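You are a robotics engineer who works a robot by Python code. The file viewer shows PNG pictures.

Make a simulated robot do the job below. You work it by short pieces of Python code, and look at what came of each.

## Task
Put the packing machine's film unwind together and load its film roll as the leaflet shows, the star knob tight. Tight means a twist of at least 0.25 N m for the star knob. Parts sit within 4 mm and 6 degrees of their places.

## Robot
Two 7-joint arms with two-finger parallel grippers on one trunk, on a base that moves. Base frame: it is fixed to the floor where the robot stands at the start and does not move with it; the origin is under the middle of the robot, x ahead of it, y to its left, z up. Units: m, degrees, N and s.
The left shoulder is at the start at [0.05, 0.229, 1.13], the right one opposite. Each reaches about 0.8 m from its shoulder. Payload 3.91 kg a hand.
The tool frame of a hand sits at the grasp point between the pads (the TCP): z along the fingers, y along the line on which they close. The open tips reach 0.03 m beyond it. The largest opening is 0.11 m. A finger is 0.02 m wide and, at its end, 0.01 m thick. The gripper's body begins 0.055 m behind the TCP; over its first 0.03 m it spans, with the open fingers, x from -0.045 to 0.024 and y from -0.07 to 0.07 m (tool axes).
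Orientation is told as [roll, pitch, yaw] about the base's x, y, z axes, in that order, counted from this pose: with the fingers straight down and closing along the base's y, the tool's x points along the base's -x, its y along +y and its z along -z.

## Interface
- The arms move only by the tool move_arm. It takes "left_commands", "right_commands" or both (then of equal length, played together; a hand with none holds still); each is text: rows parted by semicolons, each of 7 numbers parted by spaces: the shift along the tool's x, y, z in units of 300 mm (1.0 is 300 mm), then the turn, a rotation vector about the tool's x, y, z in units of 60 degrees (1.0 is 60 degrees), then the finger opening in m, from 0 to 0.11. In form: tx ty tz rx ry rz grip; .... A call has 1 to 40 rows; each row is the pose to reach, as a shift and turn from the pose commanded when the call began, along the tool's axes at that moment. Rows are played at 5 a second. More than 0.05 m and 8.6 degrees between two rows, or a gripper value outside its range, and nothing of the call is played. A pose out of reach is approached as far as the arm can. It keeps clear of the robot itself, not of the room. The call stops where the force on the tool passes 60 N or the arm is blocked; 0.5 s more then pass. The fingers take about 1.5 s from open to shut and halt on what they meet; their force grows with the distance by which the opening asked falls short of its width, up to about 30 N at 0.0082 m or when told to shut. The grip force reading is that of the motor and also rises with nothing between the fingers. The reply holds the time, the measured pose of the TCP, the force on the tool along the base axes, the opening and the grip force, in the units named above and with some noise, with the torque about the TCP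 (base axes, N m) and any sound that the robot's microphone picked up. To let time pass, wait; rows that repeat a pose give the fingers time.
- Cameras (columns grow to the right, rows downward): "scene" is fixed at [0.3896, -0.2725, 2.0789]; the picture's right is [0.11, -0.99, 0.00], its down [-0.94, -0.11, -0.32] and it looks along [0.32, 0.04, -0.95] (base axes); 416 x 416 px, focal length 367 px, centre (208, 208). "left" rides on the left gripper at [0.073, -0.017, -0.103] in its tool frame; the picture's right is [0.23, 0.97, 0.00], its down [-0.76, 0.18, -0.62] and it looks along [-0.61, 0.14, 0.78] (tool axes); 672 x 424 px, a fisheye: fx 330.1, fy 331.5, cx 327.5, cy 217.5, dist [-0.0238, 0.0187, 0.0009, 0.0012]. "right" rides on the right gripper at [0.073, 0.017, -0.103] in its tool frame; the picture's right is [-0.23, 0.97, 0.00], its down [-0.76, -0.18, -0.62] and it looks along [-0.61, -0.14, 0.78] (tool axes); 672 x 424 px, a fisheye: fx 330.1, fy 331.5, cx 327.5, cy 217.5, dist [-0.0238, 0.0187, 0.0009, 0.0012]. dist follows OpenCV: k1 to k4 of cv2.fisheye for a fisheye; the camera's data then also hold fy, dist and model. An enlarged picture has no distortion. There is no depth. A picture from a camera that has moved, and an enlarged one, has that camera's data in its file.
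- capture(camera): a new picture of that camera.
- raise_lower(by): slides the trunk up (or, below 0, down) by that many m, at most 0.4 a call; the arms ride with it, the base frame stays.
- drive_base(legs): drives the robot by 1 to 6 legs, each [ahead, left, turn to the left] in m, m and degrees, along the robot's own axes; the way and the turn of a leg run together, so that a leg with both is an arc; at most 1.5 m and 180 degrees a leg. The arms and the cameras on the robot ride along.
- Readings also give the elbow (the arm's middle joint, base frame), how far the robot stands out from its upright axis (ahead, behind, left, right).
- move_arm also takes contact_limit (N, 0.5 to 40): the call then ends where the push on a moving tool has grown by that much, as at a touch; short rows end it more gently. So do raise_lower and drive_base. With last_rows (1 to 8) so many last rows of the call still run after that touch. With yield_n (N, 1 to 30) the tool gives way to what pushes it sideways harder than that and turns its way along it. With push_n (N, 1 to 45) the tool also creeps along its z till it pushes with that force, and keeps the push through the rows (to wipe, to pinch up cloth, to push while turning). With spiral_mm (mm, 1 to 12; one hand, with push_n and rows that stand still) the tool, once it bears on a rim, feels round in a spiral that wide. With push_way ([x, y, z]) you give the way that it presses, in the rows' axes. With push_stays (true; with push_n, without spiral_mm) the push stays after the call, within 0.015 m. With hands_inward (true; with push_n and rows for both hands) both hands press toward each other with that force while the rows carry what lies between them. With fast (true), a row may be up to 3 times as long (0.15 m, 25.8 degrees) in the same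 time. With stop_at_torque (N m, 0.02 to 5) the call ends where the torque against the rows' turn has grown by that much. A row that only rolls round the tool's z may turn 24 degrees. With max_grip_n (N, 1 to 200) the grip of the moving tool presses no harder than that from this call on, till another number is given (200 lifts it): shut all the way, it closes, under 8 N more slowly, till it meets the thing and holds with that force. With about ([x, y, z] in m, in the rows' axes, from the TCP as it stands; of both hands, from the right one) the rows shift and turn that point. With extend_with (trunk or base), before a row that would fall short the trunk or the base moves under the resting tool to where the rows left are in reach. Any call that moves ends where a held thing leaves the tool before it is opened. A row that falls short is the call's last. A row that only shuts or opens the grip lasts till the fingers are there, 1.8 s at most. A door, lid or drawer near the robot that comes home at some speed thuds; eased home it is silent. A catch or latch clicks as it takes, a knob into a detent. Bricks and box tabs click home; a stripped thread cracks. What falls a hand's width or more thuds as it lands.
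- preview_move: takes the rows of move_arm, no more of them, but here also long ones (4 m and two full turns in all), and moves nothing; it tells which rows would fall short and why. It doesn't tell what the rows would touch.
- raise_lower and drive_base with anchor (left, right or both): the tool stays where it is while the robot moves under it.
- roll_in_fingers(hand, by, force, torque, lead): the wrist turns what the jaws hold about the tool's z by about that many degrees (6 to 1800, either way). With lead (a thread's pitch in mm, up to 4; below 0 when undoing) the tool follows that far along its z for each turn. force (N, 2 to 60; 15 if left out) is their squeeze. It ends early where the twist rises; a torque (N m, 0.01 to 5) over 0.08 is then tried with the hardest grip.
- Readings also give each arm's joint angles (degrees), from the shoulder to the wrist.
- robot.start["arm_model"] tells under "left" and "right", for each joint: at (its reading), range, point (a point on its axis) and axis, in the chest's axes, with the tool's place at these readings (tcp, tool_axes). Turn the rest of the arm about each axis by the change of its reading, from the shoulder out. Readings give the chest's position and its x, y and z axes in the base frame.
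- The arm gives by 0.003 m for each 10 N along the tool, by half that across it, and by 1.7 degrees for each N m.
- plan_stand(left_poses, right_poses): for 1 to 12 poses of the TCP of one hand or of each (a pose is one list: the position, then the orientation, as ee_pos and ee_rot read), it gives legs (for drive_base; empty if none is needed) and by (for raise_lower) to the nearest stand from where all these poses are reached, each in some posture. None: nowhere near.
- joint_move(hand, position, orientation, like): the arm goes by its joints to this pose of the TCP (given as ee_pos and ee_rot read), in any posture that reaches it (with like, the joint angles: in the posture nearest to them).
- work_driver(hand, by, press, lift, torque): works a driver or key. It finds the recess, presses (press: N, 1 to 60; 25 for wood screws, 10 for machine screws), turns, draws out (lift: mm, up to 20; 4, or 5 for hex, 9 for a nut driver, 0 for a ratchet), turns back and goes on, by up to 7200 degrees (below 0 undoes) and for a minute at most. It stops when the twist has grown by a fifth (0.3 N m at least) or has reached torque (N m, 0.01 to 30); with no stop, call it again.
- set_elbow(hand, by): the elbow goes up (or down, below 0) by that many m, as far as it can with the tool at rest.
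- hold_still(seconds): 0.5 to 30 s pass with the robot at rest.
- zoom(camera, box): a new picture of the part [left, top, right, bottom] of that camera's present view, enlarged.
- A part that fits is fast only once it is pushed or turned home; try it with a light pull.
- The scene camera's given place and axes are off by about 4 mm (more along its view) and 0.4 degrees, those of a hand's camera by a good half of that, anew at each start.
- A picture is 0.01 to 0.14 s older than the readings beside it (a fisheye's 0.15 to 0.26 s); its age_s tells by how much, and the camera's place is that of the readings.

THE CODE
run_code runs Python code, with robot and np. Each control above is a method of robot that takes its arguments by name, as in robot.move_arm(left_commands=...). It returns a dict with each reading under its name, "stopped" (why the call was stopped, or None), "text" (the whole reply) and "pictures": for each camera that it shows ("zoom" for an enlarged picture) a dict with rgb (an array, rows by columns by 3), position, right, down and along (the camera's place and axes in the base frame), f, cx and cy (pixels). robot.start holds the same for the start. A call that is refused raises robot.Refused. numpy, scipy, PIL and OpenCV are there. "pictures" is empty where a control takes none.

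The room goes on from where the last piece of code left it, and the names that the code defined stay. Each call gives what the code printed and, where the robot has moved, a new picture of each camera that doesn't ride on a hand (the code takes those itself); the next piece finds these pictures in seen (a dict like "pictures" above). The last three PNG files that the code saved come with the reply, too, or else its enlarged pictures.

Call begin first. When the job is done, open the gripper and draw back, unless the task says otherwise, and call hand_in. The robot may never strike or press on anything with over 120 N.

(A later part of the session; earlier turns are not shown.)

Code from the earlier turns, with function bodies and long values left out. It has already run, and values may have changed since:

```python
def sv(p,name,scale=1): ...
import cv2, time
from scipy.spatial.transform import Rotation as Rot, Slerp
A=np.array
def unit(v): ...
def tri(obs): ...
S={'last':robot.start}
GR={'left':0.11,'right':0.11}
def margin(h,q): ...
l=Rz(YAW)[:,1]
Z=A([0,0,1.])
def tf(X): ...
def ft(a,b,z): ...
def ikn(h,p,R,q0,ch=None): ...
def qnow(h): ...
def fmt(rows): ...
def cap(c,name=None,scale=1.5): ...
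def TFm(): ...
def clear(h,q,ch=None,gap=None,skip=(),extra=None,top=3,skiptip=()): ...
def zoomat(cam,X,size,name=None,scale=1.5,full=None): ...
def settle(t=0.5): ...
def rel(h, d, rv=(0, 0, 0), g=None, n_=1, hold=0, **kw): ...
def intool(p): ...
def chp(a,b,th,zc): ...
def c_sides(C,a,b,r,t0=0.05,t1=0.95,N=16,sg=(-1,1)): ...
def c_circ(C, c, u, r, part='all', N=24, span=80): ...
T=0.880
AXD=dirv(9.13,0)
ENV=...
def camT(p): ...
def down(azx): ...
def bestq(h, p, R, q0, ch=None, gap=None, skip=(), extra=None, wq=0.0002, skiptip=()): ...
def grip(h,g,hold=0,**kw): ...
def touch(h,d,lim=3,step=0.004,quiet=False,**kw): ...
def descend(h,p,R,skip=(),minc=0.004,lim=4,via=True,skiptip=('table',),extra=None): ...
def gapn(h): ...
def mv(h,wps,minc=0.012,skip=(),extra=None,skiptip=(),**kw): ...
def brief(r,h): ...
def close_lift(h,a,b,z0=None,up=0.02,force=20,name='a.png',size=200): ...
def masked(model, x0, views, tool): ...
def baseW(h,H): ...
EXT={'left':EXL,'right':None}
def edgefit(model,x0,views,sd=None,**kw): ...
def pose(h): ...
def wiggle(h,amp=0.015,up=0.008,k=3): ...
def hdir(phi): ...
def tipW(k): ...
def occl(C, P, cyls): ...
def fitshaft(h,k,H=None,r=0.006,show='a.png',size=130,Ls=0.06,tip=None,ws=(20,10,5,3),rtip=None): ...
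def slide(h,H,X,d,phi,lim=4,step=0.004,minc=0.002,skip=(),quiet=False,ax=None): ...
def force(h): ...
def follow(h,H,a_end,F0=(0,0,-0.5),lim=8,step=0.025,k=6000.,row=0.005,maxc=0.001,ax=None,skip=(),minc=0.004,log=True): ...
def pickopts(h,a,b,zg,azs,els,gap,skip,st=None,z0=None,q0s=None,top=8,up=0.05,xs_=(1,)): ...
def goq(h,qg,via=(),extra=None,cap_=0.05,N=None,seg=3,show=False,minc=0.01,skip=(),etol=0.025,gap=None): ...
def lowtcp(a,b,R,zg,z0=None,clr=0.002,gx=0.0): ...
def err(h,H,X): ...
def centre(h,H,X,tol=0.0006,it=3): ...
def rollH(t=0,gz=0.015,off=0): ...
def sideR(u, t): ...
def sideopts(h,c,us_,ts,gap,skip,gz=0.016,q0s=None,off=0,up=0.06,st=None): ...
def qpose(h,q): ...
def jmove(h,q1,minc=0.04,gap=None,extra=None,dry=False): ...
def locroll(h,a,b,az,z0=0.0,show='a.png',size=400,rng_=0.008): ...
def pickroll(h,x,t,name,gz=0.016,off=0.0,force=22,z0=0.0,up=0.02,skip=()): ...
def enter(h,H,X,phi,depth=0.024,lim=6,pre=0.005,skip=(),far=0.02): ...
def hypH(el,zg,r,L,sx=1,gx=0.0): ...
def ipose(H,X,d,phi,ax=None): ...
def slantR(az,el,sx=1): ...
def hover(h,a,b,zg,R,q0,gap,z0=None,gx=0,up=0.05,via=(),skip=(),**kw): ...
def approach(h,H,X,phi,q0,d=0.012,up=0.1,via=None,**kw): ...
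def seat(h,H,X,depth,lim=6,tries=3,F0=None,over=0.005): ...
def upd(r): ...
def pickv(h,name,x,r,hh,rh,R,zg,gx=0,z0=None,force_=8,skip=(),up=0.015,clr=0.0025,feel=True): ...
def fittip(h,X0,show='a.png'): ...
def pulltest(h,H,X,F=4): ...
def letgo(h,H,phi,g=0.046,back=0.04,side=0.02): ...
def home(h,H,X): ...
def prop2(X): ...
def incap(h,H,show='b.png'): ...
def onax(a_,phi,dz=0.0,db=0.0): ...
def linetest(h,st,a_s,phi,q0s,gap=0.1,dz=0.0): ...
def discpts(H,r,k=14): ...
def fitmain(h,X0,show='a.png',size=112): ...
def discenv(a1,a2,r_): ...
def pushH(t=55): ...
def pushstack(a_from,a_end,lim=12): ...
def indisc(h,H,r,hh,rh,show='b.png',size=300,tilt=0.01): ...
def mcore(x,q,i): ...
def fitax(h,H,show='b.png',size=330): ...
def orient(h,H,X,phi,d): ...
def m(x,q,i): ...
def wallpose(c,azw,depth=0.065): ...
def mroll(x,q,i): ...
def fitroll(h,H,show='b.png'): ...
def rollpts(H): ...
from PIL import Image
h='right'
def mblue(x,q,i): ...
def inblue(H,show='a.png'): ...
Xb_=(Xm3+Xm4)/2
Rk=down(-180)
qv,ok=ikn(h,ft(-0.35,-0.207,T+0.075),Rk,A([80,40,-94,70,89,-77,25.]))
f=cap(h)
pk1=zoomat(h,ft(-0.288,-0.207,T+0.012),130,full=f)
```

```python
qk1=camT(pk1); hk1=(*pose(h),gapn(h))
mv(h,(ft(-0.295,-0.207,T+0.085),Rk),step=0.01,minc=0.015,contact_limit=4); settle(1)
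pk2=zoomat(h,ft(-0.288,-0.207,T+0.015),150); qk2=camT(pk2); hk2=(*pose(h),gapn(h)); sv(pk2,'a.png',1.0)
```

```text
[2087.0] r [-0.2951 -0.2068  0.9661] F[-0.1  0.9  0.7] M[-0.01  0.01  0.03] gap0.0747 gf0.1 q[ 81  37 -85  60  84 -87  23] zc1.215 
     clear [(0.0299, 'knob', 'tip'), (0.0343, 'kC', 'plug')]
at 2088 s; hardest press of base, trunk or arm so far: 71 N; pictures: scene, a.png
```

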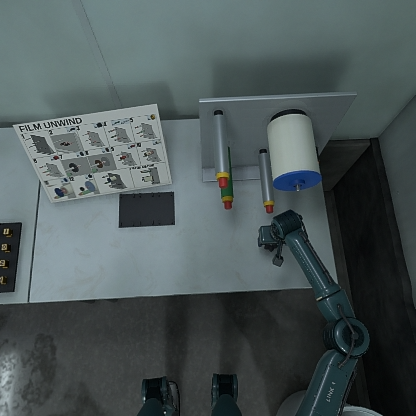

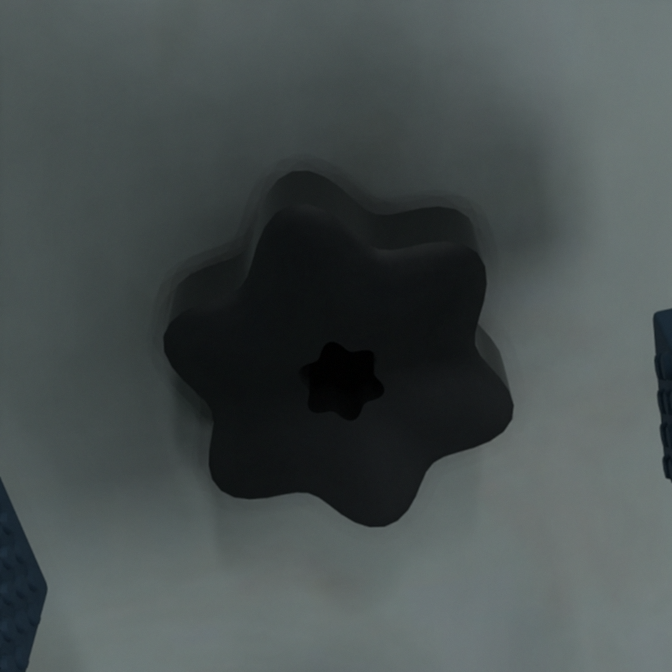

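```python
def starc(c,e1,e2,Ro,Ri,th0,t):
    rr=(Ro+Ri)/2+(Ro-Ri)/2*np.cos(6*t); dr=-(Ro-Ri)*3*np.sin(6*t); an=t+th0
    er=np.cos(an)[:,None]*e1+np.sin(an)[:,None]*e2; et=-np.sin(an)[:,None]*e1+np.cos(an)[:,None]*e2
    Tg=dr[:,None]*er+rr[:,None]*et
    return c+rr[:,None]*er, Tg/np.linalg.norm(Tg,axis=1)[:,None]
for pp_,qq_ in((pk1,qk1),(pk2,qk2)): print(pp_['rgb'].shape)
k1=pk1['rgb'].shape[0]/873; 
cen=tri([qk1,qk2],[A([454,496])*k1,A([342,381])]) if False else None
```

```text
(672, 672, 3)
(672, 672, 3)
at 2088 s; hardest press of base, trunk or arm so far: 71 N; pictures: none, as the robot has not moved
```

```python
k1=672/873
c_,e_=tri([(qk1,454*k1,496*k1),(qk2,342,381)]); print(tf(c_),e_)
tips1=[(410,289),(650,347),(692,530),(495,664),(275,618),(206,446)]; tips2=[(302,205),(474,250),(512,413),(383,526),(222,487),(165,341)]
for u1,u2 in zip(tips1,tips2):
    X,e_=tri([(qk1,u1[0]*k1,u1[1]*k1),(qk2,*u2)]); d_=tf(X)-tf(c_); print(tf(X),e_,np.hypot(*d_[:2]).round(4),np.degrees(np.arctan2(d_[1],d_[0])).round(1))
ea=ft(1,0,0)-ft(0,0,0); eb=ft(0,1,0)-ft(0,0,0)
tt=np.linspace(0,2*np.pi,96,endpoint=False)
def mknob(x,q,i):
    top=ft(x[0],x[1],T+x[2]); bot=ft(x[0],x[1],T+x[3]); tn=np.radians(np.linspace(180-70,180+25,22))
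    return [starc(top,ea,eb,x[4],x[5],x[6],tt),starc(bot,ea,eb,x[4],x[5],x[6],np.radians(np.r_[np.linspace(165,255,20),np.linspace(120,140,5)])),starc(top,ea,eb,x[7],x[7]*x[5]/x[4],x[6],tt[::2])]
ct=tf(c_)
x0=A([ct[0],ct[1],ct[2]-T,0.003,0.025,0.019,np.radians(-2),0.006])
x=edgefit(mknob,x0,[(pk1,qk1),(pk2,qk2)],sd=[.004,.004,.004,.006,.003,.003,.2,.002],ws=(10,7,5,3),show='a.png',w_=550,gain=3,minedge=0.03); print(x,np.degrees(x[6])); xk=x
```

```text
[-0.2894 -0.2059  0.9038] [0.1, 0.1]
[-0.3139 -0.2057  0.9027] [0.1, 0.1] 0.0245 179.5
[-0.3037 -0.1852  0.9041] [0.2, 0.2] 0.0252 124.6
[-0.2782 -0.1836  0.9019] [0.2, 0.2] 0.025 63.3
[-0.264  -0.2055  0.9021] [0.1, 0.1] 0.0254 0.9
[-0.2767 -0.2267  0.9033] [0.1, 0.1] 0.0244 -58.6
[-0.3003 -0.2281  0.9032] [0.1, 0.1] 0.0248 -116.2
  edges 217 of 338 inl 177 med 0.42
[-0.2893 -0.2061  0.0226  0.0024  0.0249  0.019   0.0424  0.0058] 2.4282856209631665
at 2088 s; hardest press of base, trunk or arm so far: 71 N; pictures: a.png
```

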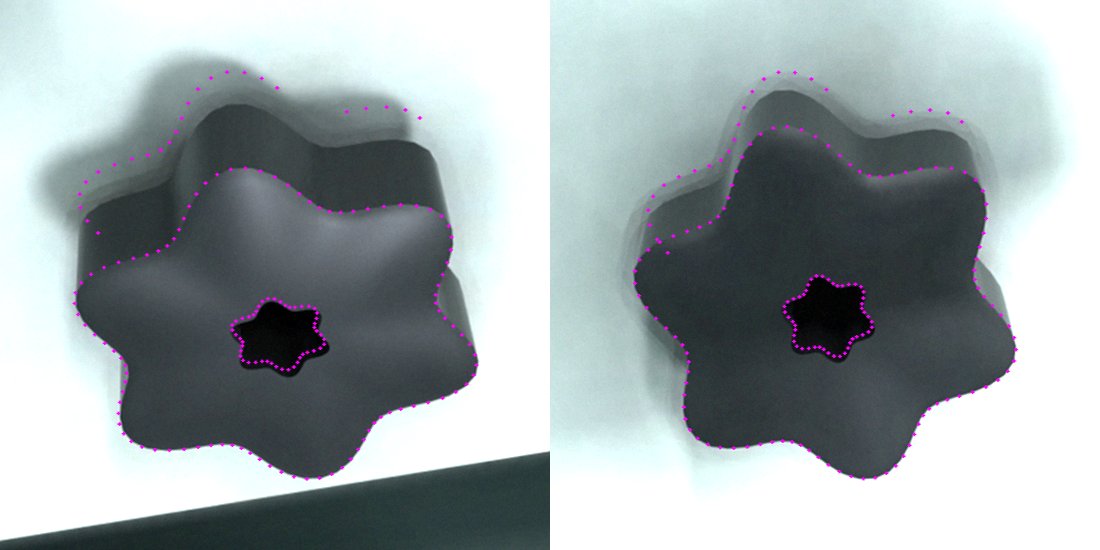

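```python
xk[3]=0.009
x=edgefit(mknob,xk,[(pk1,qk1),(pk2,qk2)],sd=[.004,.004,.004,.006,.003,.003,.2,.002],ws=(7,5,3),show='b.png',w_=400,gain=3,minedge=0.03); print(x,np.degrees(x[6])); xk=x
Rk=down(-180+np.degrees(xk[6])); grip(h,0.066)
pk=ft(xk[0],xk[1],T+0.035)
descend(h,pk,Rk,skip=('knob',),minc=0.003)
for i in range(3):
    settle(); e=pk-pose(h)[0]; rv=np.degrees(Rot.from_matrix(Rk@pose(h)[1].T).as_rotvec()); print((e*1000).round(1),rv.round(2))
    if np.linalg.norm(e[:2])<0.0006 and np.linalg.norm(rv)<0.4: break
    rel(h,e,rv)
settle(); pk3=zoomat(h,ft(xk[0],xk[1],T+0.02),200); qk3=camT(pk3)
mm=masked(mknob,xk,[(pk3,qk3)],[(*pose(h),gapn(h))])
x=edgefit(mm,xk,[(pk3,qk3)],sd=[.004,.004,0.0005,0.0005,0,0,.2,0],ws=(7,5,3),show='a.png',w_=600,gain=3,minedge=0.03); print(x,np.degrees(x[6]),tf(pose(h)[0])); xk3=x
```

```text
edges 246 of 338 inl 223 med 0.48
[-0.2893 -0.2061  0.0225  0.0096  0.0249  0.019   0.0428  0.0057] 2.454777314562447
[2088.7] r [-0.2925 -0.2078  0.9656] F[-0.9 -0.1  0.1] M[0.   0.01 0.  ] gap0.0653 gf0.1 q[ 81  37 -85  60  84 -87  23] zc1.215 
[2091.5] r [-0.2917 -0.2064  0.9142] F[0.6 0.1 0.2] M[ 0.01 -0.01  0.  ] gap0.0653 gf0.0 q[ 77  34 -87  55  83 -80  19] zc1.215 
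     clear [(0.031, 'kC', 'plug'), (0.0393, 's3', 'plug')]
[1.5 0.9 0.2] [0.08 0.12 0.1 ]
[ 0.4 -0.6 -0.6] [0.08 0.12 0.2 ]
[0.8 0.  0.2] [-0.41  0.02 -0.4 ]
  edges 134 of 169 inl 123 med 0.18
[-0.2893 -0.2062  0.023   0.01    0.0249  0.019   0.0404  0.0057] 2.3129600670453625 [-0.289  -0.2064  0.9155]
at 2096 s; hardest press of base, trunk or arm so far: 71 N; pictures: scene, b.png, a.png
```

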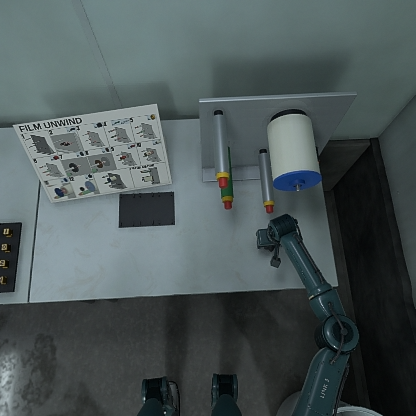

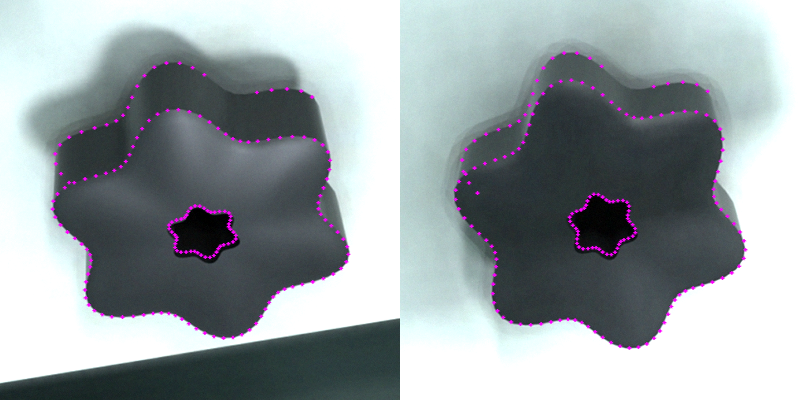

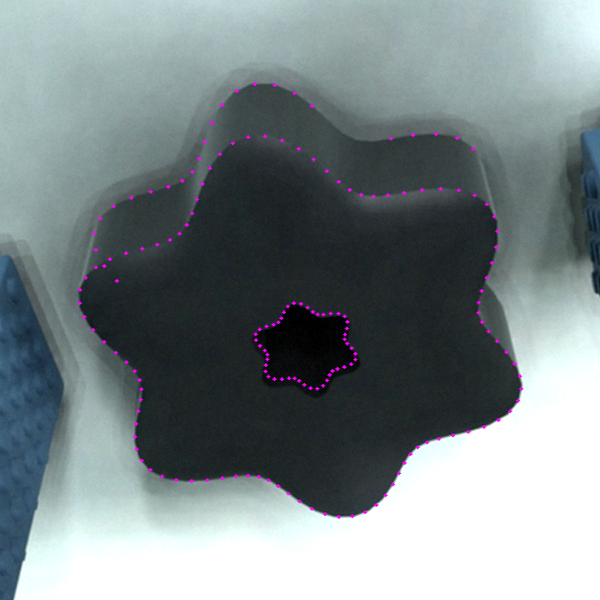

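```python
Hk=close_lift(h,xk3[0],xk3[1],up=0.015,force=14,size=200)
wiggle(h)
def inknob(H,show='b.png',free=0.02,x0=None,quiet=False):
    p0,R=pose(h); p=zoomat(h,p0+R@A([0,0,0.015]),200); q=intool(p)
    def m(x,q,i):
        u=unit(A([x[3],x[4],-1.])); e1=unit(np.cross([0,1,0],u))*-1; e2=np.cross(u,e1); top=x[:3]
        # e1 along +x (camera side)
        return [starc(top,e1,e2,0.0249,0.019,x[5],tt),starc(top-u*0.013,e1,e2,0.0249,0.019,x[5],np.radians(np.r_[np.linspace(-15,75,20),np.linspace(-60,-40,5)])),starc(top+u*0.0008,e1,e2,0.0059,0.0045,x[5],tt[::2])]
    x0=A(H.get('x',np.r_[H['loc']*A([1,0,1])-A([0,0,0.023]),0,0,0]) if x0 is None else x0,float); mm=masked(m,x0,[(p,q)],[(np.zeros(3),np.eye(3),gapn(h))])
    x=edgefit(mm,x0,[(p,q)],sd=[.002,.002,.002,free,free,.1],ws=(7,5,3),show=show,w_=500,gain=3,minedge=0.03,verbose=not quiet)
    u=unit(A([x[3],x[4],-1.])); H['x']=x; H['base']=x[:3]-u*0.0225; H['ax']=-u; H.update(L=0.0225,r=0.025)
    print('  top',(x[:3]*1000).round(2),'base',(H['base']*1000).round(2),'tilt',np.degrees(x[3:5]).round(2),'turn',np.degrees(x[5]).round(1)); return H
Hk=inknob(Hk)
```

```text
[2097.3] r [-0.2891 -0.2066  0.9154] F[ 0.1 -0.2 -0.2] M[ 0.01  0.04 -0.01] gap0.0472 gf11.6 q[ 77  34 -86  54  83 -81  18] zc1.215 
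[2099.9] r [-0.2894 -0.2063  0.9295] F[0.4 0.5 0.5] M[0.02 0.02 0.  ] gap0.0472 gf11.9 q[ 78  35 -86  56  83 -82  19] zc1.215 
  gap 0.0472 -> 0.0472 loc [0.0003 0.0005 0.0354]
[2102.8] r [-0.2878 -0.2049  0.9287] F[-0.4  0.5  0.2] M[0.   0.03 0.01] gap0.0472 gf11.1 q[ 78  34 -86  55  83 -82  19] zc1.215 
  edges 141 of 169 inl 127 med 0.23
  top [ 0.15  0.27 12.41] base [ 0.19  0.3  34.91] tilt [-0.1  -0.08] turn 0.3
at 2104 s; hardest press of base, trunk or arm so far: 71 N; pictures: scene, a.png, b.png
```

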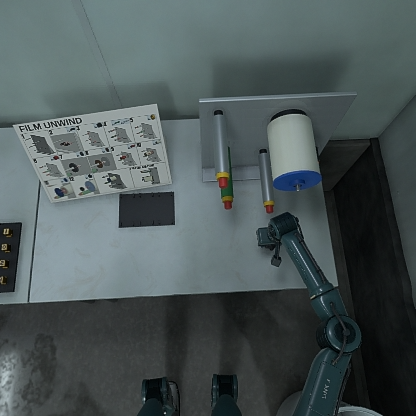

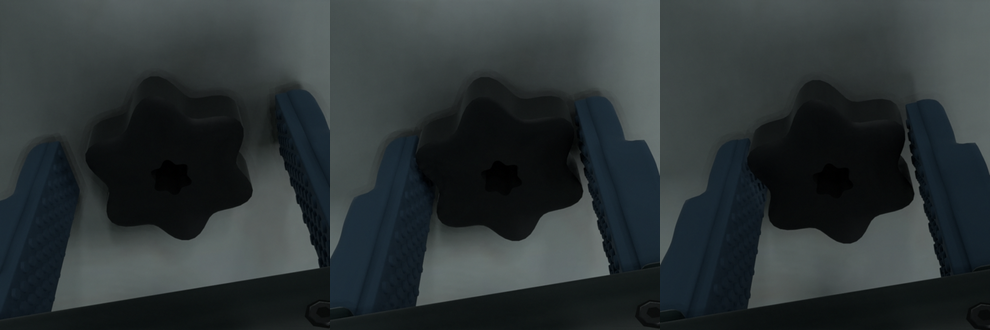

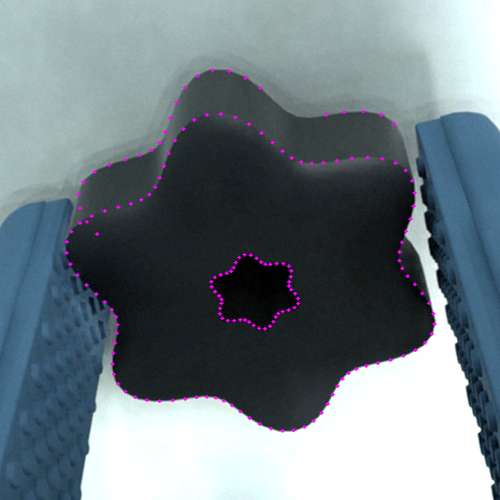

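```python
del ENV['knob']; EXT[h]=([Hk['base']-Hk['ax']*0.012],0.028)
mv(h,[(ft(-0.335,-0.207,T+0.07),Rk)],step=0.01,extra=EXT[h],skiptip=('table',),minc=0.02)
XS=Xb_-AXD*0.0157
Hk0=dict(Hk); Hk0['ax']=A([0,0,1.])
pg,Rg=ipose(Hk0,XS,0.05,-90); qg,ok=ikn(h,pg,Rg,A([74,66,-75,110,-4,-35,-2.])); print(tf(pg),qg.round(),ok,margin(h,qg),clear(h,qg,extra=EXT[h]))
goq(h,qg,minc=0.025); settle(1); Hk=inknob(Hk)
sv(zoomat('scene',baseW(h,Hk)+AXD*0.02,60),'a.png',1.6)
f=cap(h); Image.fromarray(f['rgb']).save('c.png')
```

```text
[2105.5] r [-0.3364 -0.2082  0.9507] F[ 0.4  0.6 -0.2] M[-0.02  0.01  0.01] gap0.0472 gf11.3 q[ 80  45 -88  74  85 -84  27] zc1.211 
     clear [(0.0729, 'kC', 'plug'), (0.0814, 's3', 'plug')]
[-0.3019 -0.2383  1.1903] [ 73.  73. -75. 116.  -3. -42.  -2.] True 28.2788058993804 [(0.034, 'main', 'held'), (0.0485, 'hubM', 'held'), (0.059, 'blueM', 'held')]
  path 8 worst 0.021 table held 1
0 [-0.334 -0.207  0.95 ] z [-0. -0. -1.] x [-1. -0.  0.] [ 80  45 -88  74  85 -84  27] 0.019 table held
1 [-0.317 -0.241  0.96 ] z [ 0.2 -0.1 -1. ] x [-1.  -0.2 -0.2] [ 79  50 -86  81  72 -79  23] 0.021 table held
2 [-0.304 -0.269  0.977] z [ 0.4 -0.2 -0.9] x [-0.9 -0.3 -0.3] [ 78  55 -84  87  60 -73  19] 0.035 table held
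3 [-0.295 -0.289  1.002] z [ 0.6 -0.3 -0.8] x [-0.8 -0.5 -0.4] [ 76  59 -83  93  48 -67  14] 0.056 table held
4 [-0.289 -0.296  1.035] z [ 0.7 -0.3 -0.6] x [-0.6 -0.7 -0.4] [ 75  64 -81 100  35 -61  10] 0.085 kC held
5 [-0.287 -0.29   1.077] z [ 0.9 -0.2 -0.4] x [-0.4 -0.9 -0.3] [ 74  68 -80 105  23 -55   6] 0.077 blueM held
6 [-0.29  -0.271  1.129] z [ 1.  -0.1 -0.2] x [-0.2 -1.  -0.2] [ 73  71 -78 111  10 -49   2] 0.049 blueM held
7 [-0.302 -0.238  1.19 ] z [ 1. -0. -0.] x [-0. -1. -0.] [ 73  73 -75 116  -3 -42  -2] 0.031 main held
Traceback (most recent call last):
  File "code317", line 6, in <module>
    goq(h,qg,minc=0.025); settle(1); Hk=inknob(Hk)
    ~~~^^^^^^^^^^^^^^^^^
  File "code159", line 7, in goq
    if Dd.min()<minc: showpath(h,Q,None,gap,extra,skip); raise RuntimeError('path')
                                                         ^^^^^^^^^^^^^^^^^^^^^^^^^^
RuntimeError: path
at 2105 s; hardest press of base, trunk or arm so far: 71 N; pictures: scene
```

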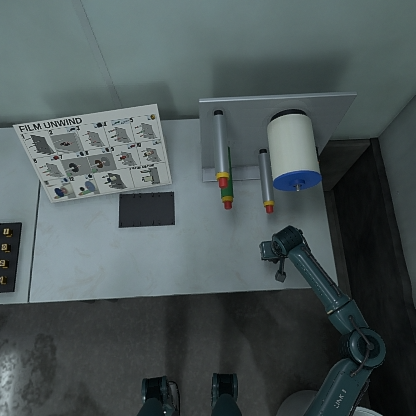

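```python
mv(h,[(ft(-0.345,-0.207,T+0.11),Rk)],step=0.012,extra=EXT[h],skiptip=('table',),minc=0.02)
goq(h,qg,minc=0.025); settle(1); Hk=inknob(Hk)
sv(zoomat('scene',baseW(h,Hk)+AXD*0.02,60),'a.png',1.6)
f=cap(h); Image.fromarray(f['rgb']).save('c.png')
```

```text
[2106.6] r [-0.3444 -0.2075  0.99  ] F[ 0.4  0.1 -1.2] M[-0.02 -0.03  0.03] gap0.0472 gf11.1 q[ 84  47 -86  78  86 -89  28] zc1.211 
     clear [(0.0825, 'main', 'wrist'), (0.086, 'kC', 'plug')]
  path 8 worst 0.031 main held 7
[2113.2] r [-0.303  -0.2374  1.189 ] F[ 0.5 -0.6 -0.1] M[ 0.02 -0.01 -0.01] gap0.0472 gf11.0 q[ 75  73 -77 116  -5 -42   0] zc1.214 
  edges 141 of 169 inl 125 med 0.29
  top [ 0.12  0.27 12.43] base [ 0.15  0.24 34.93] tilt [-0.09  0.07] turn 0.2
at 2114 s; hardest press of base, trunk or arm so far: 71 N; pictures: scene, b.png, a.png, c.png
```

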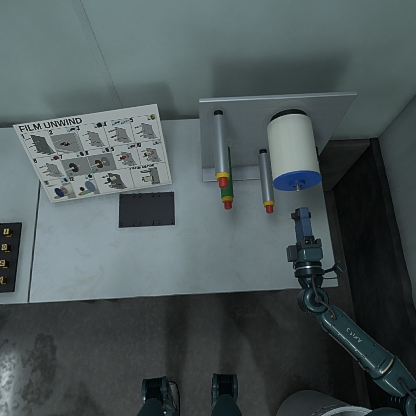

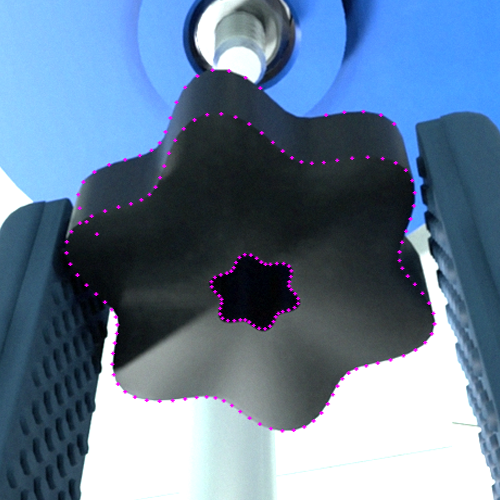

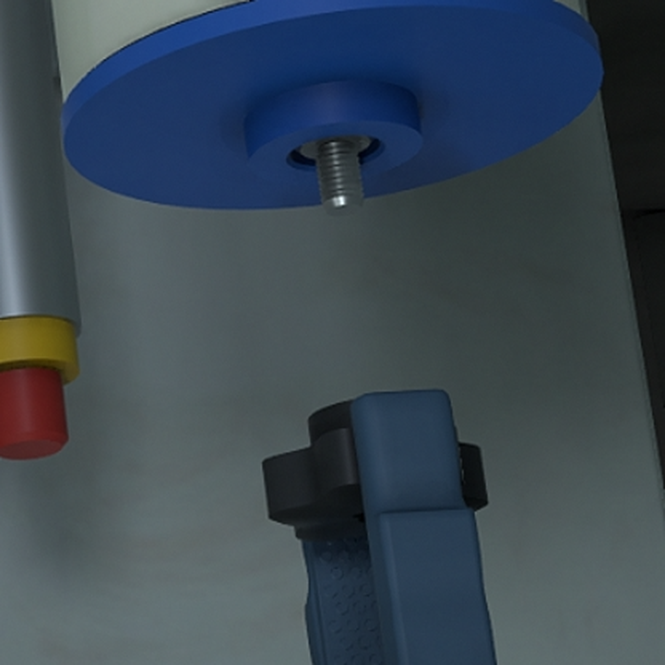

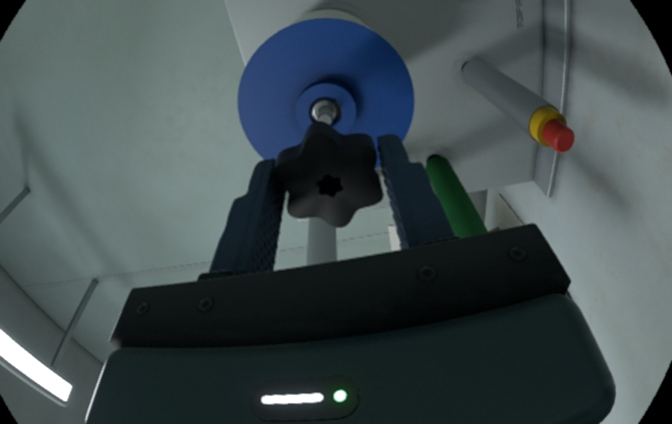

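```python
vws=[]; tl=[]
for db,dd in ((0.06,0.02),(0.04,0.012),(0.022,0.03)):
    mv(h,ipose(Hk0,XS+l*db,dd,-90),step=0.01,extra=EXT[h],minc=0.004,contact_limit=4,quiet=True); settle(1)
    p=zoomat(h,XS+AXD*0.01,130); vws.append((p,camT(p))); tl.append((*pose(h),gapn(h)))
def mstud(x,q,i):
    C=q['position']; t=XS+AXD*x[0]+l*x[1]+Z*x[2]; hb=XS+AXD*x[4]+l*x[1]+Z*x[5]
    return [c_circ(C,t,AXD,x[3],'all',24),c_sides(C,t+AXD*0.002,t+AXD*0.013,0.005,0,1,6),c_circ(C,hb,AXD,0.0199,'near',24,120),c_circ(C,hb,AXD,0.0113,'near',16,110)]
x0=A([0,0,0,0.004,0.015,-0.0005])
for i in range(3):
    print(edgefit(mstud,x0,[vws[i]],sd=[0,.002,.002,.0005,0,.002],ws=(6,4,3),minedge=0.03).round(4))
x=edgefit(mstud,x0,vws,sd=[.002,.002,.002,.0005,.002,.002],ws=(6,4,3),show='a.png',w_=420,gain=2,minedge=0.03); print(x.round(4)); xs_=x
XS2=XS+AXD*x[0]+l*x[1]+Z*x[2]; print(tf(XS2),tf(XS+AXD*x[4]))
```

```text
edges 61 of 76 inl 56 med 0.36
[ 0.      0.0001 -0.      0.004   0.015  -0.0006]
  edges 38 of 76 inl 24 med 0.61
[ 0.     -0.      0.0001  0.0044  0.015  -0.0004]
  edges 49 of 76 inl 36 med 0.62
[ 0.      0.0005 -0.      0.0042  0.015  -0.0008]
  edges 121 of 228 inl 87 med 0.41
[-0.0018  0.0001 -0.0002  0.0041  0.0139 -0.0006]
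[-0.2188 -0.2386  1.1898] [-0.2031 -0.2387  1.19  ]
at 2123 s; hardest press of base, trunk or arm so far: 71 N; pictures: scene, a.png
```

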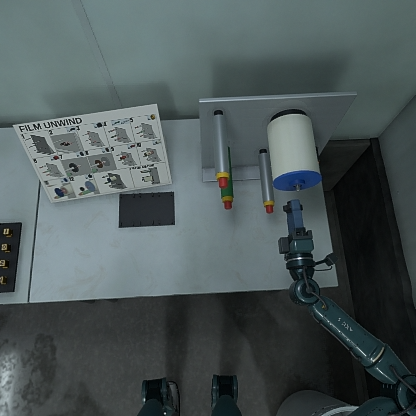

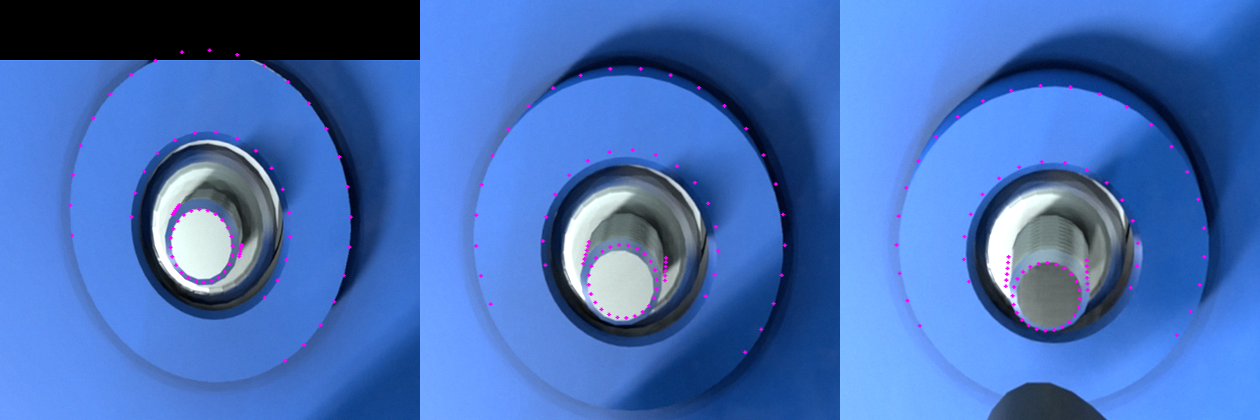

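```python
XS3=ft(-0.218,-0.2386,1.1900)
mv(h,ipose(Hk,XS3,0.008,-90),step=0.006,extra=EXT[h],minc=0.0,skip=('main',),contact_limit=4,quiet=True)
orient(h,Hk,XS3,-90,0.008); centre(h,Hk,XS3,tol=0.0005,it=4)
def axerr():
    R=pose(h)[1]; u=(R@Hk['ax']); return np.degrees(((u-AXD)@TFm())[1:]).round(2)
print('axis err',axerr())
r=settle(1); F0k=force(h); M0k=A(r['right_moment']); print(F0k,M0k)
r=touch(h,AXD*0.005,lim=3,step=0.001); centre(h,Hk,XS3,tol=0.0005,it=3)
r=touch(h,AXD*0.010,lim=3,step=0.001); print(err(h,Hk,XS3)); settle(1); brief(S['last'],h); print(err(h,Hk,XS3),axerr())
sv(zoomat('scene',XS3,45),'a.png',1.6)
```

```text
turn [ 0.1   0.27 -0.08] shift [0.5 2.2 1.5]
   centred [-8.7  1.5 -1. ]
axis err [0.08 0.27]
[-0.2 -0.3  0.3] [ 0.02  0.02 -0.01]
[2132.9] r [-0.2561 -0.237   1.1886] F[-0.8  0.  -0.2] M[0.   0.03 0.01] gap0.0472 gf11.7 q[ 74  66 -76 105  -5 -38  -2] zc1.220 
   centred [-4.2  0.3 -0.8]
[2138.3] r [-0.2478 -0.2383  1.1891] F[-0.1  0.3 -0.4] M[ 0.01 -0.   -0.02] gap0.0472 gf11.5 q[ 74  64 -76 103  -5 -37  -2] zc1.220 
[ 5.1  0.2 -1. ]
[2139.3] r [-0.2477 -0.2383  1.1889] F[ 0.1  0.8 -0.9] M[-0.05  0.01  0.03] gap0.0472 gf11.6 q[ 74  64 -76 103  -5 -37  -2] zc1.220 
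[ 5.2  0.2 -1.2] [0.08 0.27]
at 2139 s; hardest press of base, trunk or arm so far: 71 N; pictures: scene, a.png
```

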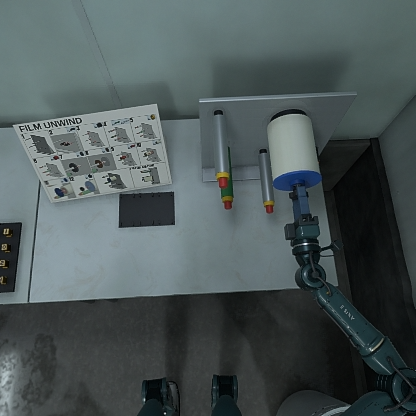

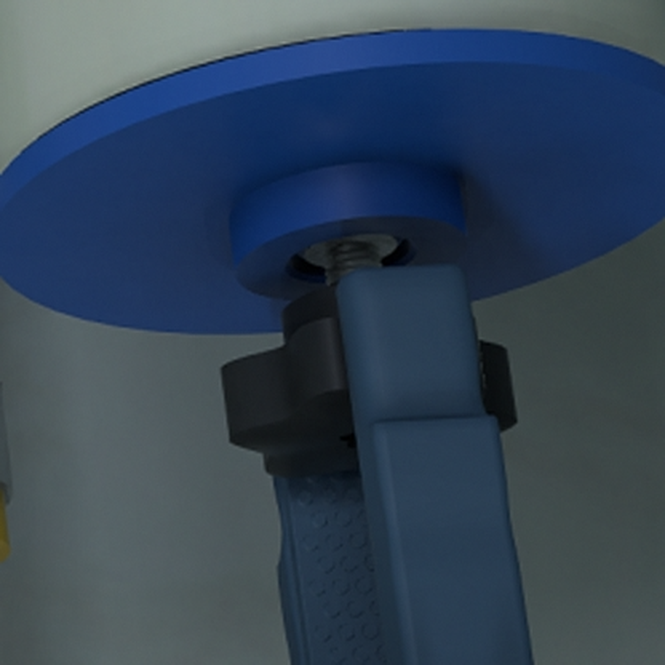

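```python
r=touch(h,AXD*0.008+Z*0.0007,lim=3,step=0.0007); print(err(h,Hk,XS3)); settle(1); brief(S['last'],h); print(err(h,Hk,XS3),axerr())
Hk1=inknob(dict(Hk))
sv(zoomat('scene',XS3,45),'a.png',1.6)
```

```text
[2140.8] r [-0.2445 -0.2383  1.1903] F[-0.2 -0.1 -0.3] M[ 0.02  0.01 -0.03] gap0.0472 gf11.7 q[ 74  64 -76 102  -5 -37  -2] zc1.220 STOP stopped in row 5 (right hand): the force on the tool changed by as much as was asked; the commanded 
[8.4 0.2 0.2]
[2141.8] r [-0.2445 -0.2383  1.1903] F[-0.3 -0.7  0.5] M[ 0.    0.01 -0.01] gap0.0472 gf11.1 q[ 74  64 -76 102  -5 -37  -2] zc1.220 
[8.4 0.2 0.2] [0.08 0.27]
  edges 134 of 169 inl 123 med 0.27
  top [ 0.29  0.3  12.45] base [ 0.3   0.35 34.95] tilt [-0.03 -0.12] turn 0.3
at 2142 s; hardest press of base, trunk or arm so far: 71 N; pictures: scene, b.png, a.png
```

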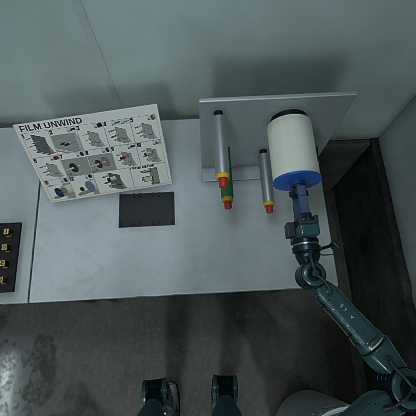

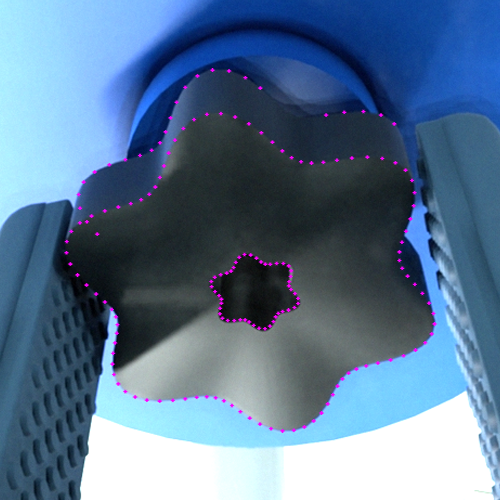

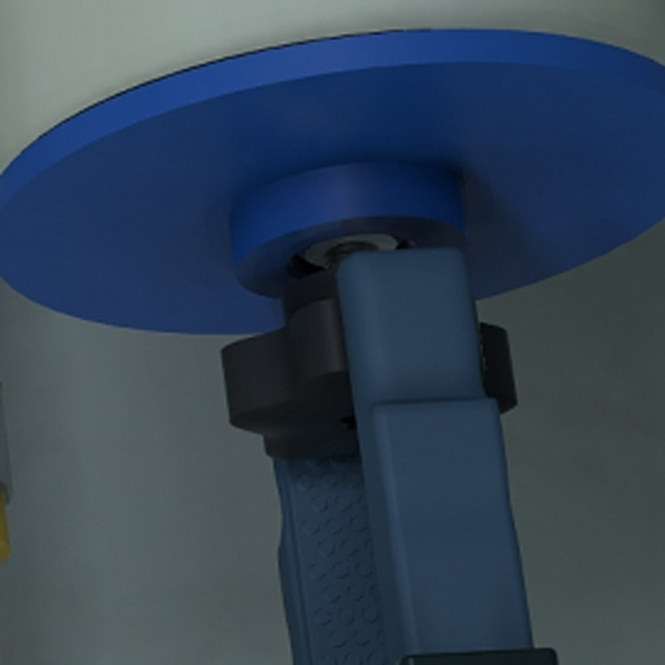

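```python
r=touch(h,AXD*0.002,lim=6,step=0.0005); settle(1); brief(S['last'],h); print(err(h,Hk,XS3),axerr()); print(S['last']['right joints allow a turn about the tool\'s z of'] if 'right joints allow a turn about the tool\'s z of' in S['last'] else S['last']['text'])
```

```text
[2142.7] r [-0.2445 -0.2383  1.1903] F[-2.1 -0.5 -0.8] M[-0.    0.06  0.01] gap0.0472 gf11.7 q[ 74  64 -76 102  -5 -37  -2] zc1.220 
[2143.7] r [-0.2445 -0.2383  1.1903] F[-1.7 -0.1 -1.1] M[-0.03  0.02  0.02] gap0.0472 gf11.9 q[ 74  64 -76 102  -5 -37  -2] zc1.220 
[8.4 0.2 0.2] [0.08 0.27]
clock: 2143.7
left_ee_pos: [0.1403, 0.4263, 1.3556]
left_ee_rot: [6.9, 58.5, -113.6]
left_ft_force: [0.1, 0.1, 0.2]
left_mean force: [0.08, -0.09, 0.36]
left_moment: [-0.01, 0.0, 0.02]
left_finger_gap: 0.0379
left_finger_force: 0.0
left_joint angles: [103.9, 116.5, -44.9, 112.1, -111.8, 97.5, 32.1]
left_elbow: [-0.1109, 0.2566, 1.2022]
right_ee_pos: [0.7317, -0.4651, 1.1903]
right_ee_rot: [-90.2, 0.1, 99.3]
right_ft_force: [-1.7, -0.4, -1.1]
right_mean force: [-2.33, -0.68, -0.39]
right_moment: [-0.03, 0.02, 0.02]
right_finger_gap: 0.0472
right_finger_force: 11.9
right_joint angles: [74.2, 63.9, -75.6, 101.9, -4.8, -36.9, -2.5]
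right_elbow: [0.3199, -0.699, 1.1844]
trunk travel left (down, up): [-0.44, 0.063]
robot x, y, heading: [0.0451, -0.2387, 9.2]
stands out: [0.671, 0.295, 0.682, 0.565]
chest position: [0.0454, -0.2386, 1.2203]
chest axes: [[0.9873, 0.159, 0.0003], [-0.159, 0.9873, 0.0], [-0.0003, -0.0001, 1.0]]
hardest press of base, trunk or arm so far: 71 N
stops so far: 2
at 2144 s; hardest press of base, trunk or arm so far: 71 N; pictures: scene
```

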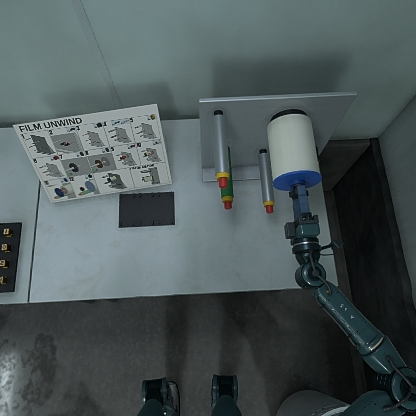

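```python
def kstate(tag=''):
    r=S['last']; F=A(r.get('right_mean force',r['right_ft_force']))@TFm(); M=A(r['right_moment'])@TFm()
    print(tag,'tcp',(tf(pose(h)[0])*1000).round(1),'F',F.round(1),'M',M.round(2),'gap',gapn(h),'gf',r['right_finger_force'],'q',qnow(h).round(),r['stopped'] or '')
def twist(deg,adv=None,tq=0.15,per=7.5,**kw):
    adv=deg/360*0.0015 if adv is None else adv; N=int(np.ceil(abs(deg)/per))
    rows=[[0,0,adv*i/N/0.3,0,0,deg*i/N/60,GR[h]] for i in range(1,N+1)]
    if tq: kw['stop_at_torque']=tq
    r=upd(robot.move_arm(right_commands=fmt(rows),**kw)); kstate('turn'); st=r['stopped']; settle(1); kstate('rest'); return st
print(min(clear(h,qnow(h)+A([0,0,0,0,0,0,d_]),gap=0.066,skip=('main','hubM','blueM','coreM','rollM'),top=1)[0] for d_ in range(-165,170,15)))
print(min(clear(h,qnow(h)+A([0,0,0,0,0,0,d_]),gap=0.066,skiptip=('main','hubM','blueM','coreM','rollM'),top=1)[0] for d_ in range(-165,170,15)))
twist(120,adv=0.0012)
sv(zoomat('scene',XS3,45),'a.png',1.3)
```

```text
(0.1273, 'cC', 'tip')
(0.0838, 'main', 'body')
turn tcp [-244.  -238.2 1190.3] F [-4.8  0.3 -1.1] M [-0.06  0.14  0.03] gap 0.0472 gf 11.7 q [ 45.  53. -35. 102.   6. -37.  85.] 
rest tcp [-244.  -238.2 1190.4] F [-5.1  0.7 -1.1] M [-0.06  0.15 -0.02] gap 0.0472 gf 11.4 q [ 45.  53. -34. 102.   6. -37.  85.]
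at 2148 s; hardest press of base, trunk or arm so far: 71 N; pictures: scene, a.png
```

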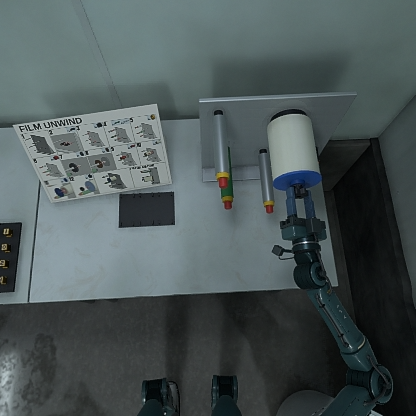

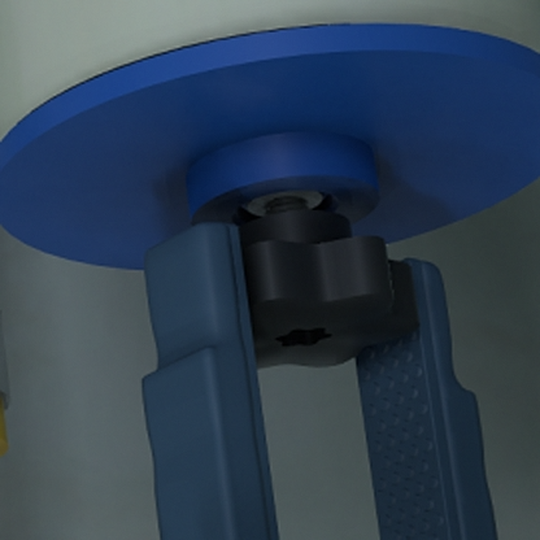

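```python
print(clear(h,qnow(h),skiptip=('main','hubM','blueM','coreM','rollM'),top=4))
twist(60,adv=0.0)
print(clear(h,qnow(h),skiptip=('main','hubM','blueM','coreM','rollM'),top=4))
for i in range(4):
    rel(h,-AXD*0.0012); settle(1); kstate('pull')
    if (force(h)@AXD)>3: break
```

```text
[(0.0844, 'main', 'body'), (0.0982, 'hubM', 'body'), (0.1086, 'blueM', 'body'), (0.1107, 'coreM', 'body')]
turn tcp [-244.1 -239.3 1190.4] F [-4.7 -1.6 -0.9] M [-0.02  0.08  0.02] gap 0.0472 gf 11.7 q [ 36.  37. -13. 102.  13. -41. 117.] 
rest tcp [-244.1 -239.3 1190.4] F [-4.9 -0.8 -0.5] M [-0.05  0.07  0.03] gap 0.0472 gf 11.5 q [ 35.  37. -13. 102.  13. -41. 117.] 
[(0.0823, 'main', 'body'), (0.0963, 'hubM', 'body'), (0.1067, 'blueM', 'body'), (0.1088, 'coreM', 'body')]
pull tcp [-244.1 -239.3 1190.4] F [-2.5 -1.   0. ] M [-0.04  0.12 -0.01] gap 0.0472 gf 11.7 q [ 35.  37. -13. 102.  13. -41. 117.] 
pull tcp [-244.1 -239.3 1190.3] F [-0.   0.1  0.4] M [0.03 0.08 0.  ] gap 0.0472 gf 10.7 q [ 35.  37. -13. 102.  14. -41. 117.] 
pull tcp [-244.1 -239.3 1190.3] F [ 4.6 -1.4  1.4] M [0.03 0.07 0.03] gap 0.0472 gf 11.8 q [ 35.  37. -13. 102.  13. -41. 117.]
at 2155 s; hardest press of base, trunk or arm so far: 71 N; pictures: scene
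```

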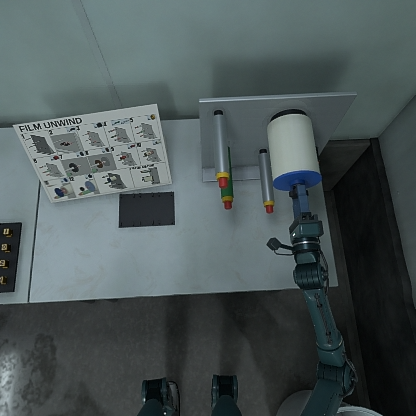

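```python
rel(h,AXD*0.0013); settle(); kstate()
grip(h,0.066,hold=1); EXT[h]=None; settle(); kstate()
rows=[[0,0,0,0,0,-180*i/12/60,GR[h]] for i in range(1,13)]
r=upd(robot.move_arm(right_commands=fmt(rows))); settle(1); kstate('back')
print(clear(h,qnow(h),skiptip=('main','hubM','blueM','coreM','rollM'),top=4), tf(A(S['last']['right_elbow'])))
Hk2=inknob(dict(Hk)); print(tf(baseW(h,Hk2)))
```

```text
tcp [-244.1 -239.3 1190.3] F [ 2.5 -1.5  0.8] M [0.04 0.06 0.02] gap 0.0472 gf 11.5 q [ 35.  37. -13. 102.  13. -41. 117.] 
[2157.0] r [-0.2449 -0.2378  1.1889] F[0.6 0.  0. ] M[-0.04 -0.02  0.  ] gap0.0662 gf0.0 q[ 35  37 -13 102  14 -40 117] zc1.222 
 tcp [-244.9 -237.8 1188.8] F [-0.1  0.2  0.1] M [-0.   -0.01  0.02] gap 0.0662 gf 0.1 q [ 35.  37. -13. 102.  14. -40. 117.] 
back tcp [-244.7 -238.1 1188.7] F [ 0.2  0.  -0.1] M [0.   0.01 0.  ] gap 0.0662 gf 0.0 q [ 73.  64. -74. 102.  -4. -37.  -4.] 
[(0.0845, 'main', 'body'), (0.0985, 'hubM', 'body'), (0.1089, 'blueM', 'body'), (0.1109, 'coreM', 'body')] [-0.6869 -0.4019  1.1768]
  edges 145 of 169 inl 132 med 0.26
  top [ 0.62  0.06 13.89] base [ 0.6   0.12 36.39] tilt [ 0.05 -0.14] turn 0.6
[-0.2084 -0.2386  1.1886]
at 2161 s; hardest press of base, trunk or arm so far: 71 N; pictures: scene, b.png
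```

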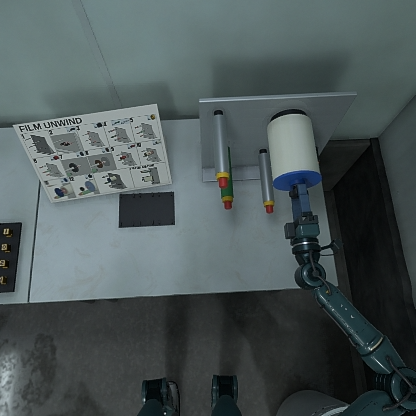

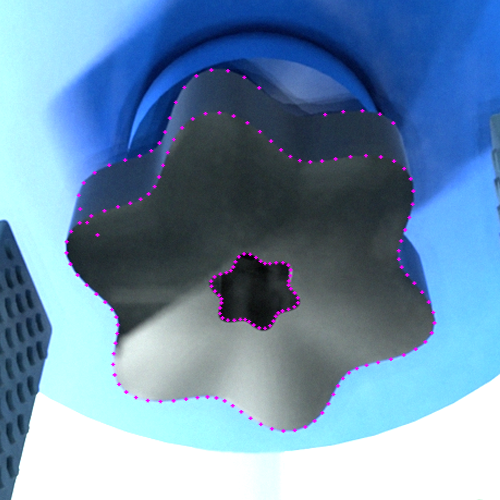

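```python
def stroke(deg=180,tq=0.15,gn=14):
    grip(h,0.0,hold=1,max_grip_n=gn); settle(); kstate('shut')
    st=twist(deg,tq=tq)
    if st: return st
    grip(h,0.064); 
    rows=[[0,0,0,0,0,-deg*i/10/60,GR[h]] for i in range(1,11)]
    upd(robot.move_arm(right_commands=fmt(rows))); settle(1)
    H=inknob(dict(Hk),x0=A([0.0003,0.0002,0.013,0,0,0]),quiet=True); print('   knob base',(tf(baseW(h,H))*1000).round(1)); S['Hk']=H
    e=A([H['x'][0],H['x'][1]-0.0002,H['x'][2]-0.0128])
    if np.linalg.norm(e)>0.0012: rel(h,pose(h)[1]@e)
    return None
rel(h,AXD*0.001)
for i in range(3):
    st=stroke()
    if st: break
```

```text
[2163.7] r [-0.243  -0.2372  1.189 ] F[-0.4 -0.4  0.6] M[ 0.02 -0.01  0.01] gap0.0472 gf14.5 q[ 73  64 -74 102  -5 -37  -4] zc1.222 
shut tcp [-243.  -237.2 1189. ] F [ 0.7 -0.6  1.3] M [0.02 0.01 0.02] gap 0.0472 gf 14.5 q [ 73.  64. -74. 102.  -5. -37.  -4.] 
turn tcp [-243.4 -238.2 1190.2] F [ 0.4 -2.5  0.2] M [-0.03  0.13  0.01] gap 0.0472 gf 14.3 q [ 36.  37. -13. 102.  14. -41. 118.] 
rest tcp [-243.4 -238.2 1190.2] F [ 0.3 -2.6  1.1] M [-0.01  0.16 -0.01] gap 0.0472 gf 14.8 q [ 36.  37. -13. 102.  14. -41. 118.] 
[2171.1] r [-0.243  -0.2369  1.1904] F[-0.2  0.1 -0.4] M[ 0.02 -0.02  0.02] gap0.0641 gf0.0 q[ 36  37 -13 102  14 -40 118] zc1.221 
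  top [ 0.95  0.92 11.98] base [ 1.    1.05 34.48] tilt [-0.13 -0.33] turn 0.4
   knob base [-208.1 -239.5 1189.7]
[2176.6] r [-0.2436 -0.2396  1.1901] F[ 0.9 -0.3 -0.4] M[0.01 0.01 0.02] gap0.0472 gf14.6 q[ 74  64 -75 102  -5 -37  -3] zc1.221 
shut tcp [-243.6 -239.6 1190.1] F [-0.   0.  -0.1] M [0.01 0.01 0.  ] gap 0.0472 gf 14.9 q [ 74.  64. -75. 102.  -5. -37.  -3.] 
turn tcp [-243.3 -238.1 1189.7] F [0.9 3.6 0.6] M [-0.    0.1   0.01] gap 0.0472 gf 14.5 q [ 36.  38. -14. 101.  13. -40. 119.] 
rest tcp [-243.3 -238.1 1189.7] F [0.4 3.1 0.7] M [-0.03  0.15 -0.02] gap 0.0472 gf 14.2 q [ 36.  38. -14. 101.  13. -40. 119.] 
[2184.0] r [-0.2421 -0.24    1.1898] F[0.8 0.2 0.4] M[-0.04  0.02  0.02] gap0.0641 gf0.0 q[ 36  38 -14 101  14 -40 119] zc1.220 
  top [-0.52 -0.26 12.02] base [-0.54 -0.29 34.52] tilt [0.05 0.08] turn 0.2
   knob base [-207.6 -239.6 1189.8]
[2189.0] r [-0.2431 -0.2391  1.1911] F[ 0.6 -0.3 -0.1] M[ 0.02  0.02 -0.04] gap0.0473 gf11.8 q[ 74  64 -75 101  -5 -37  -3] zc1.221 
shut tcp [-243.1 -239.1 1191.1] F [0.1 0.2 0.1] M [ 0.01  0.01 -0.01] gap 0.0473 gf 11.6 q [ 74.  64. -75. 101.  -5. -37.  -3.] 
turn tcp [-241.5 -237.8 1190.3] F [-0.1  2.6  0.9] M [-0.04  0.13  0.03] gap 0.0473 gf 11.8 q [ 37.  39. -16. 101.  13. -40. 121.] 
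rest tcp [-241.5 -237.8 1190.3] F [0.7 2.6 0.1] M [-0.05  0.15  0.02] gap 0.0473 gf 11.4 q [ 37.  39. -16. 101.  13. -40. 121.] 
[2196.6] r [-0.2407 -0.2397  1.1891] F[-0.  -0.1 -0.6] M[-0.01 -0.01  0.01] gap0.0645 gf0.0 q[ 36  39 -16 101  13 -40 121] zc1.219 
  top [-0.31 -0.28 13.3 ] base [-0.26 -0.31 35.8 ] tilt [-0.13  0.08] turn 0.1
   knob base [-208.  -238.4 1189.7]
at 2200 s; hardest press of base, trunk or arm so far: 71 N; pictures: scene, b.png
```

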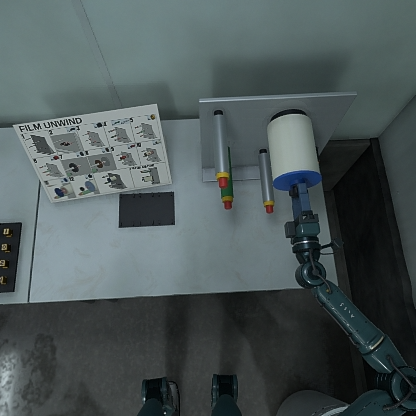

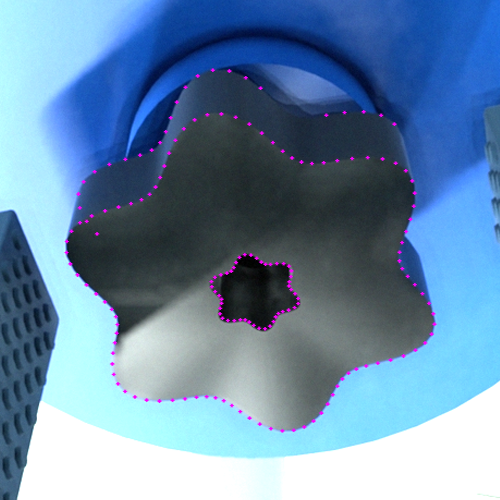

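```python
def roll_open(deg):
    N=int(np.ceil(abs(deg)/18)); rows=[[0,0,0,0,0,deg*i/N/60,GR[h]] for i in range(1,N+1)]; upd(robot.move_arm(right_commands=fmt(rows))); settle(1)
def kshot():
    p=zoomat('scene',ft(-0.212,-0.2386,1.19),36); return p
roll_open(90); ka=kshot(); roll_open(-90)
grip(h,0.0,hold=1,max_grip_n=14); rel(h,AXD*0.0015); settle(1); kstate('pre')
st=twist(180)
grip(h,0.064); roll_open(-90); kb=kshot(); roll_open(-90)
def big(p,g=2.2): return cv2.resize(np.clip(p['rgb']*g,0,255).astype(np.uint8),(640,640),interpolation=cv2.INTER_CUBIC)
Image.fromarray(np.hstack([big(ka),big(kb)])).save('a.png'); print(ka['f'],ka['rgb'].shape,np.linalg.norm(ft(-0.212,-0.2386,1.19)-ka['position']))
```

```text
[2206.3] r [-0.2416 -0.24    1.191 ] F[0.3 0.2 0.8] M[-0.01  0.02 -0.02] gap0.0474 gf12.0 q[ 75  64 -76 101  -5 -36  -2] zc1.222 
pre tcp [-241.6 -240.  1191. ] F [-2.4 -0.  -0. ] M [0.02 0.01 0.  ] gap 0.0474 gf 11.6 q [ 75.  64. -76. 101.  -5. -36.  -2.] 
turn tcp [-242.2 -238.1 1190.6] F [-4.1  3.2 -0.1] M [-0.07  0.16  0.15] gap 0.0474 gf 11.9 q [ 37.  39. -16. 101.  13. -39. 121.] 
rest tcp [-242.2 -238.1 1190.6] F [-4.5  3.5  0. ] M [0.01 0.12 0.13] gap 0.0474 gf 11.3 q [ 37.  39. -16. 101.  13. -40. 121.] 
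[2215.3] r [-0.2423 -0.238   1.1905] F[-0.5  0.2 -0.6] M[ 0.01  0.03 -0.03] gap0.0641 gf0.1 q[ 37  39 -16 101  13 -40 121] zc1.221 
4244.3 (416, 416, 3) 0.9825467461753822
at 2220 s; hardest press of base, trunk or arm so far: 71 N; pictures: scene, a.png
```

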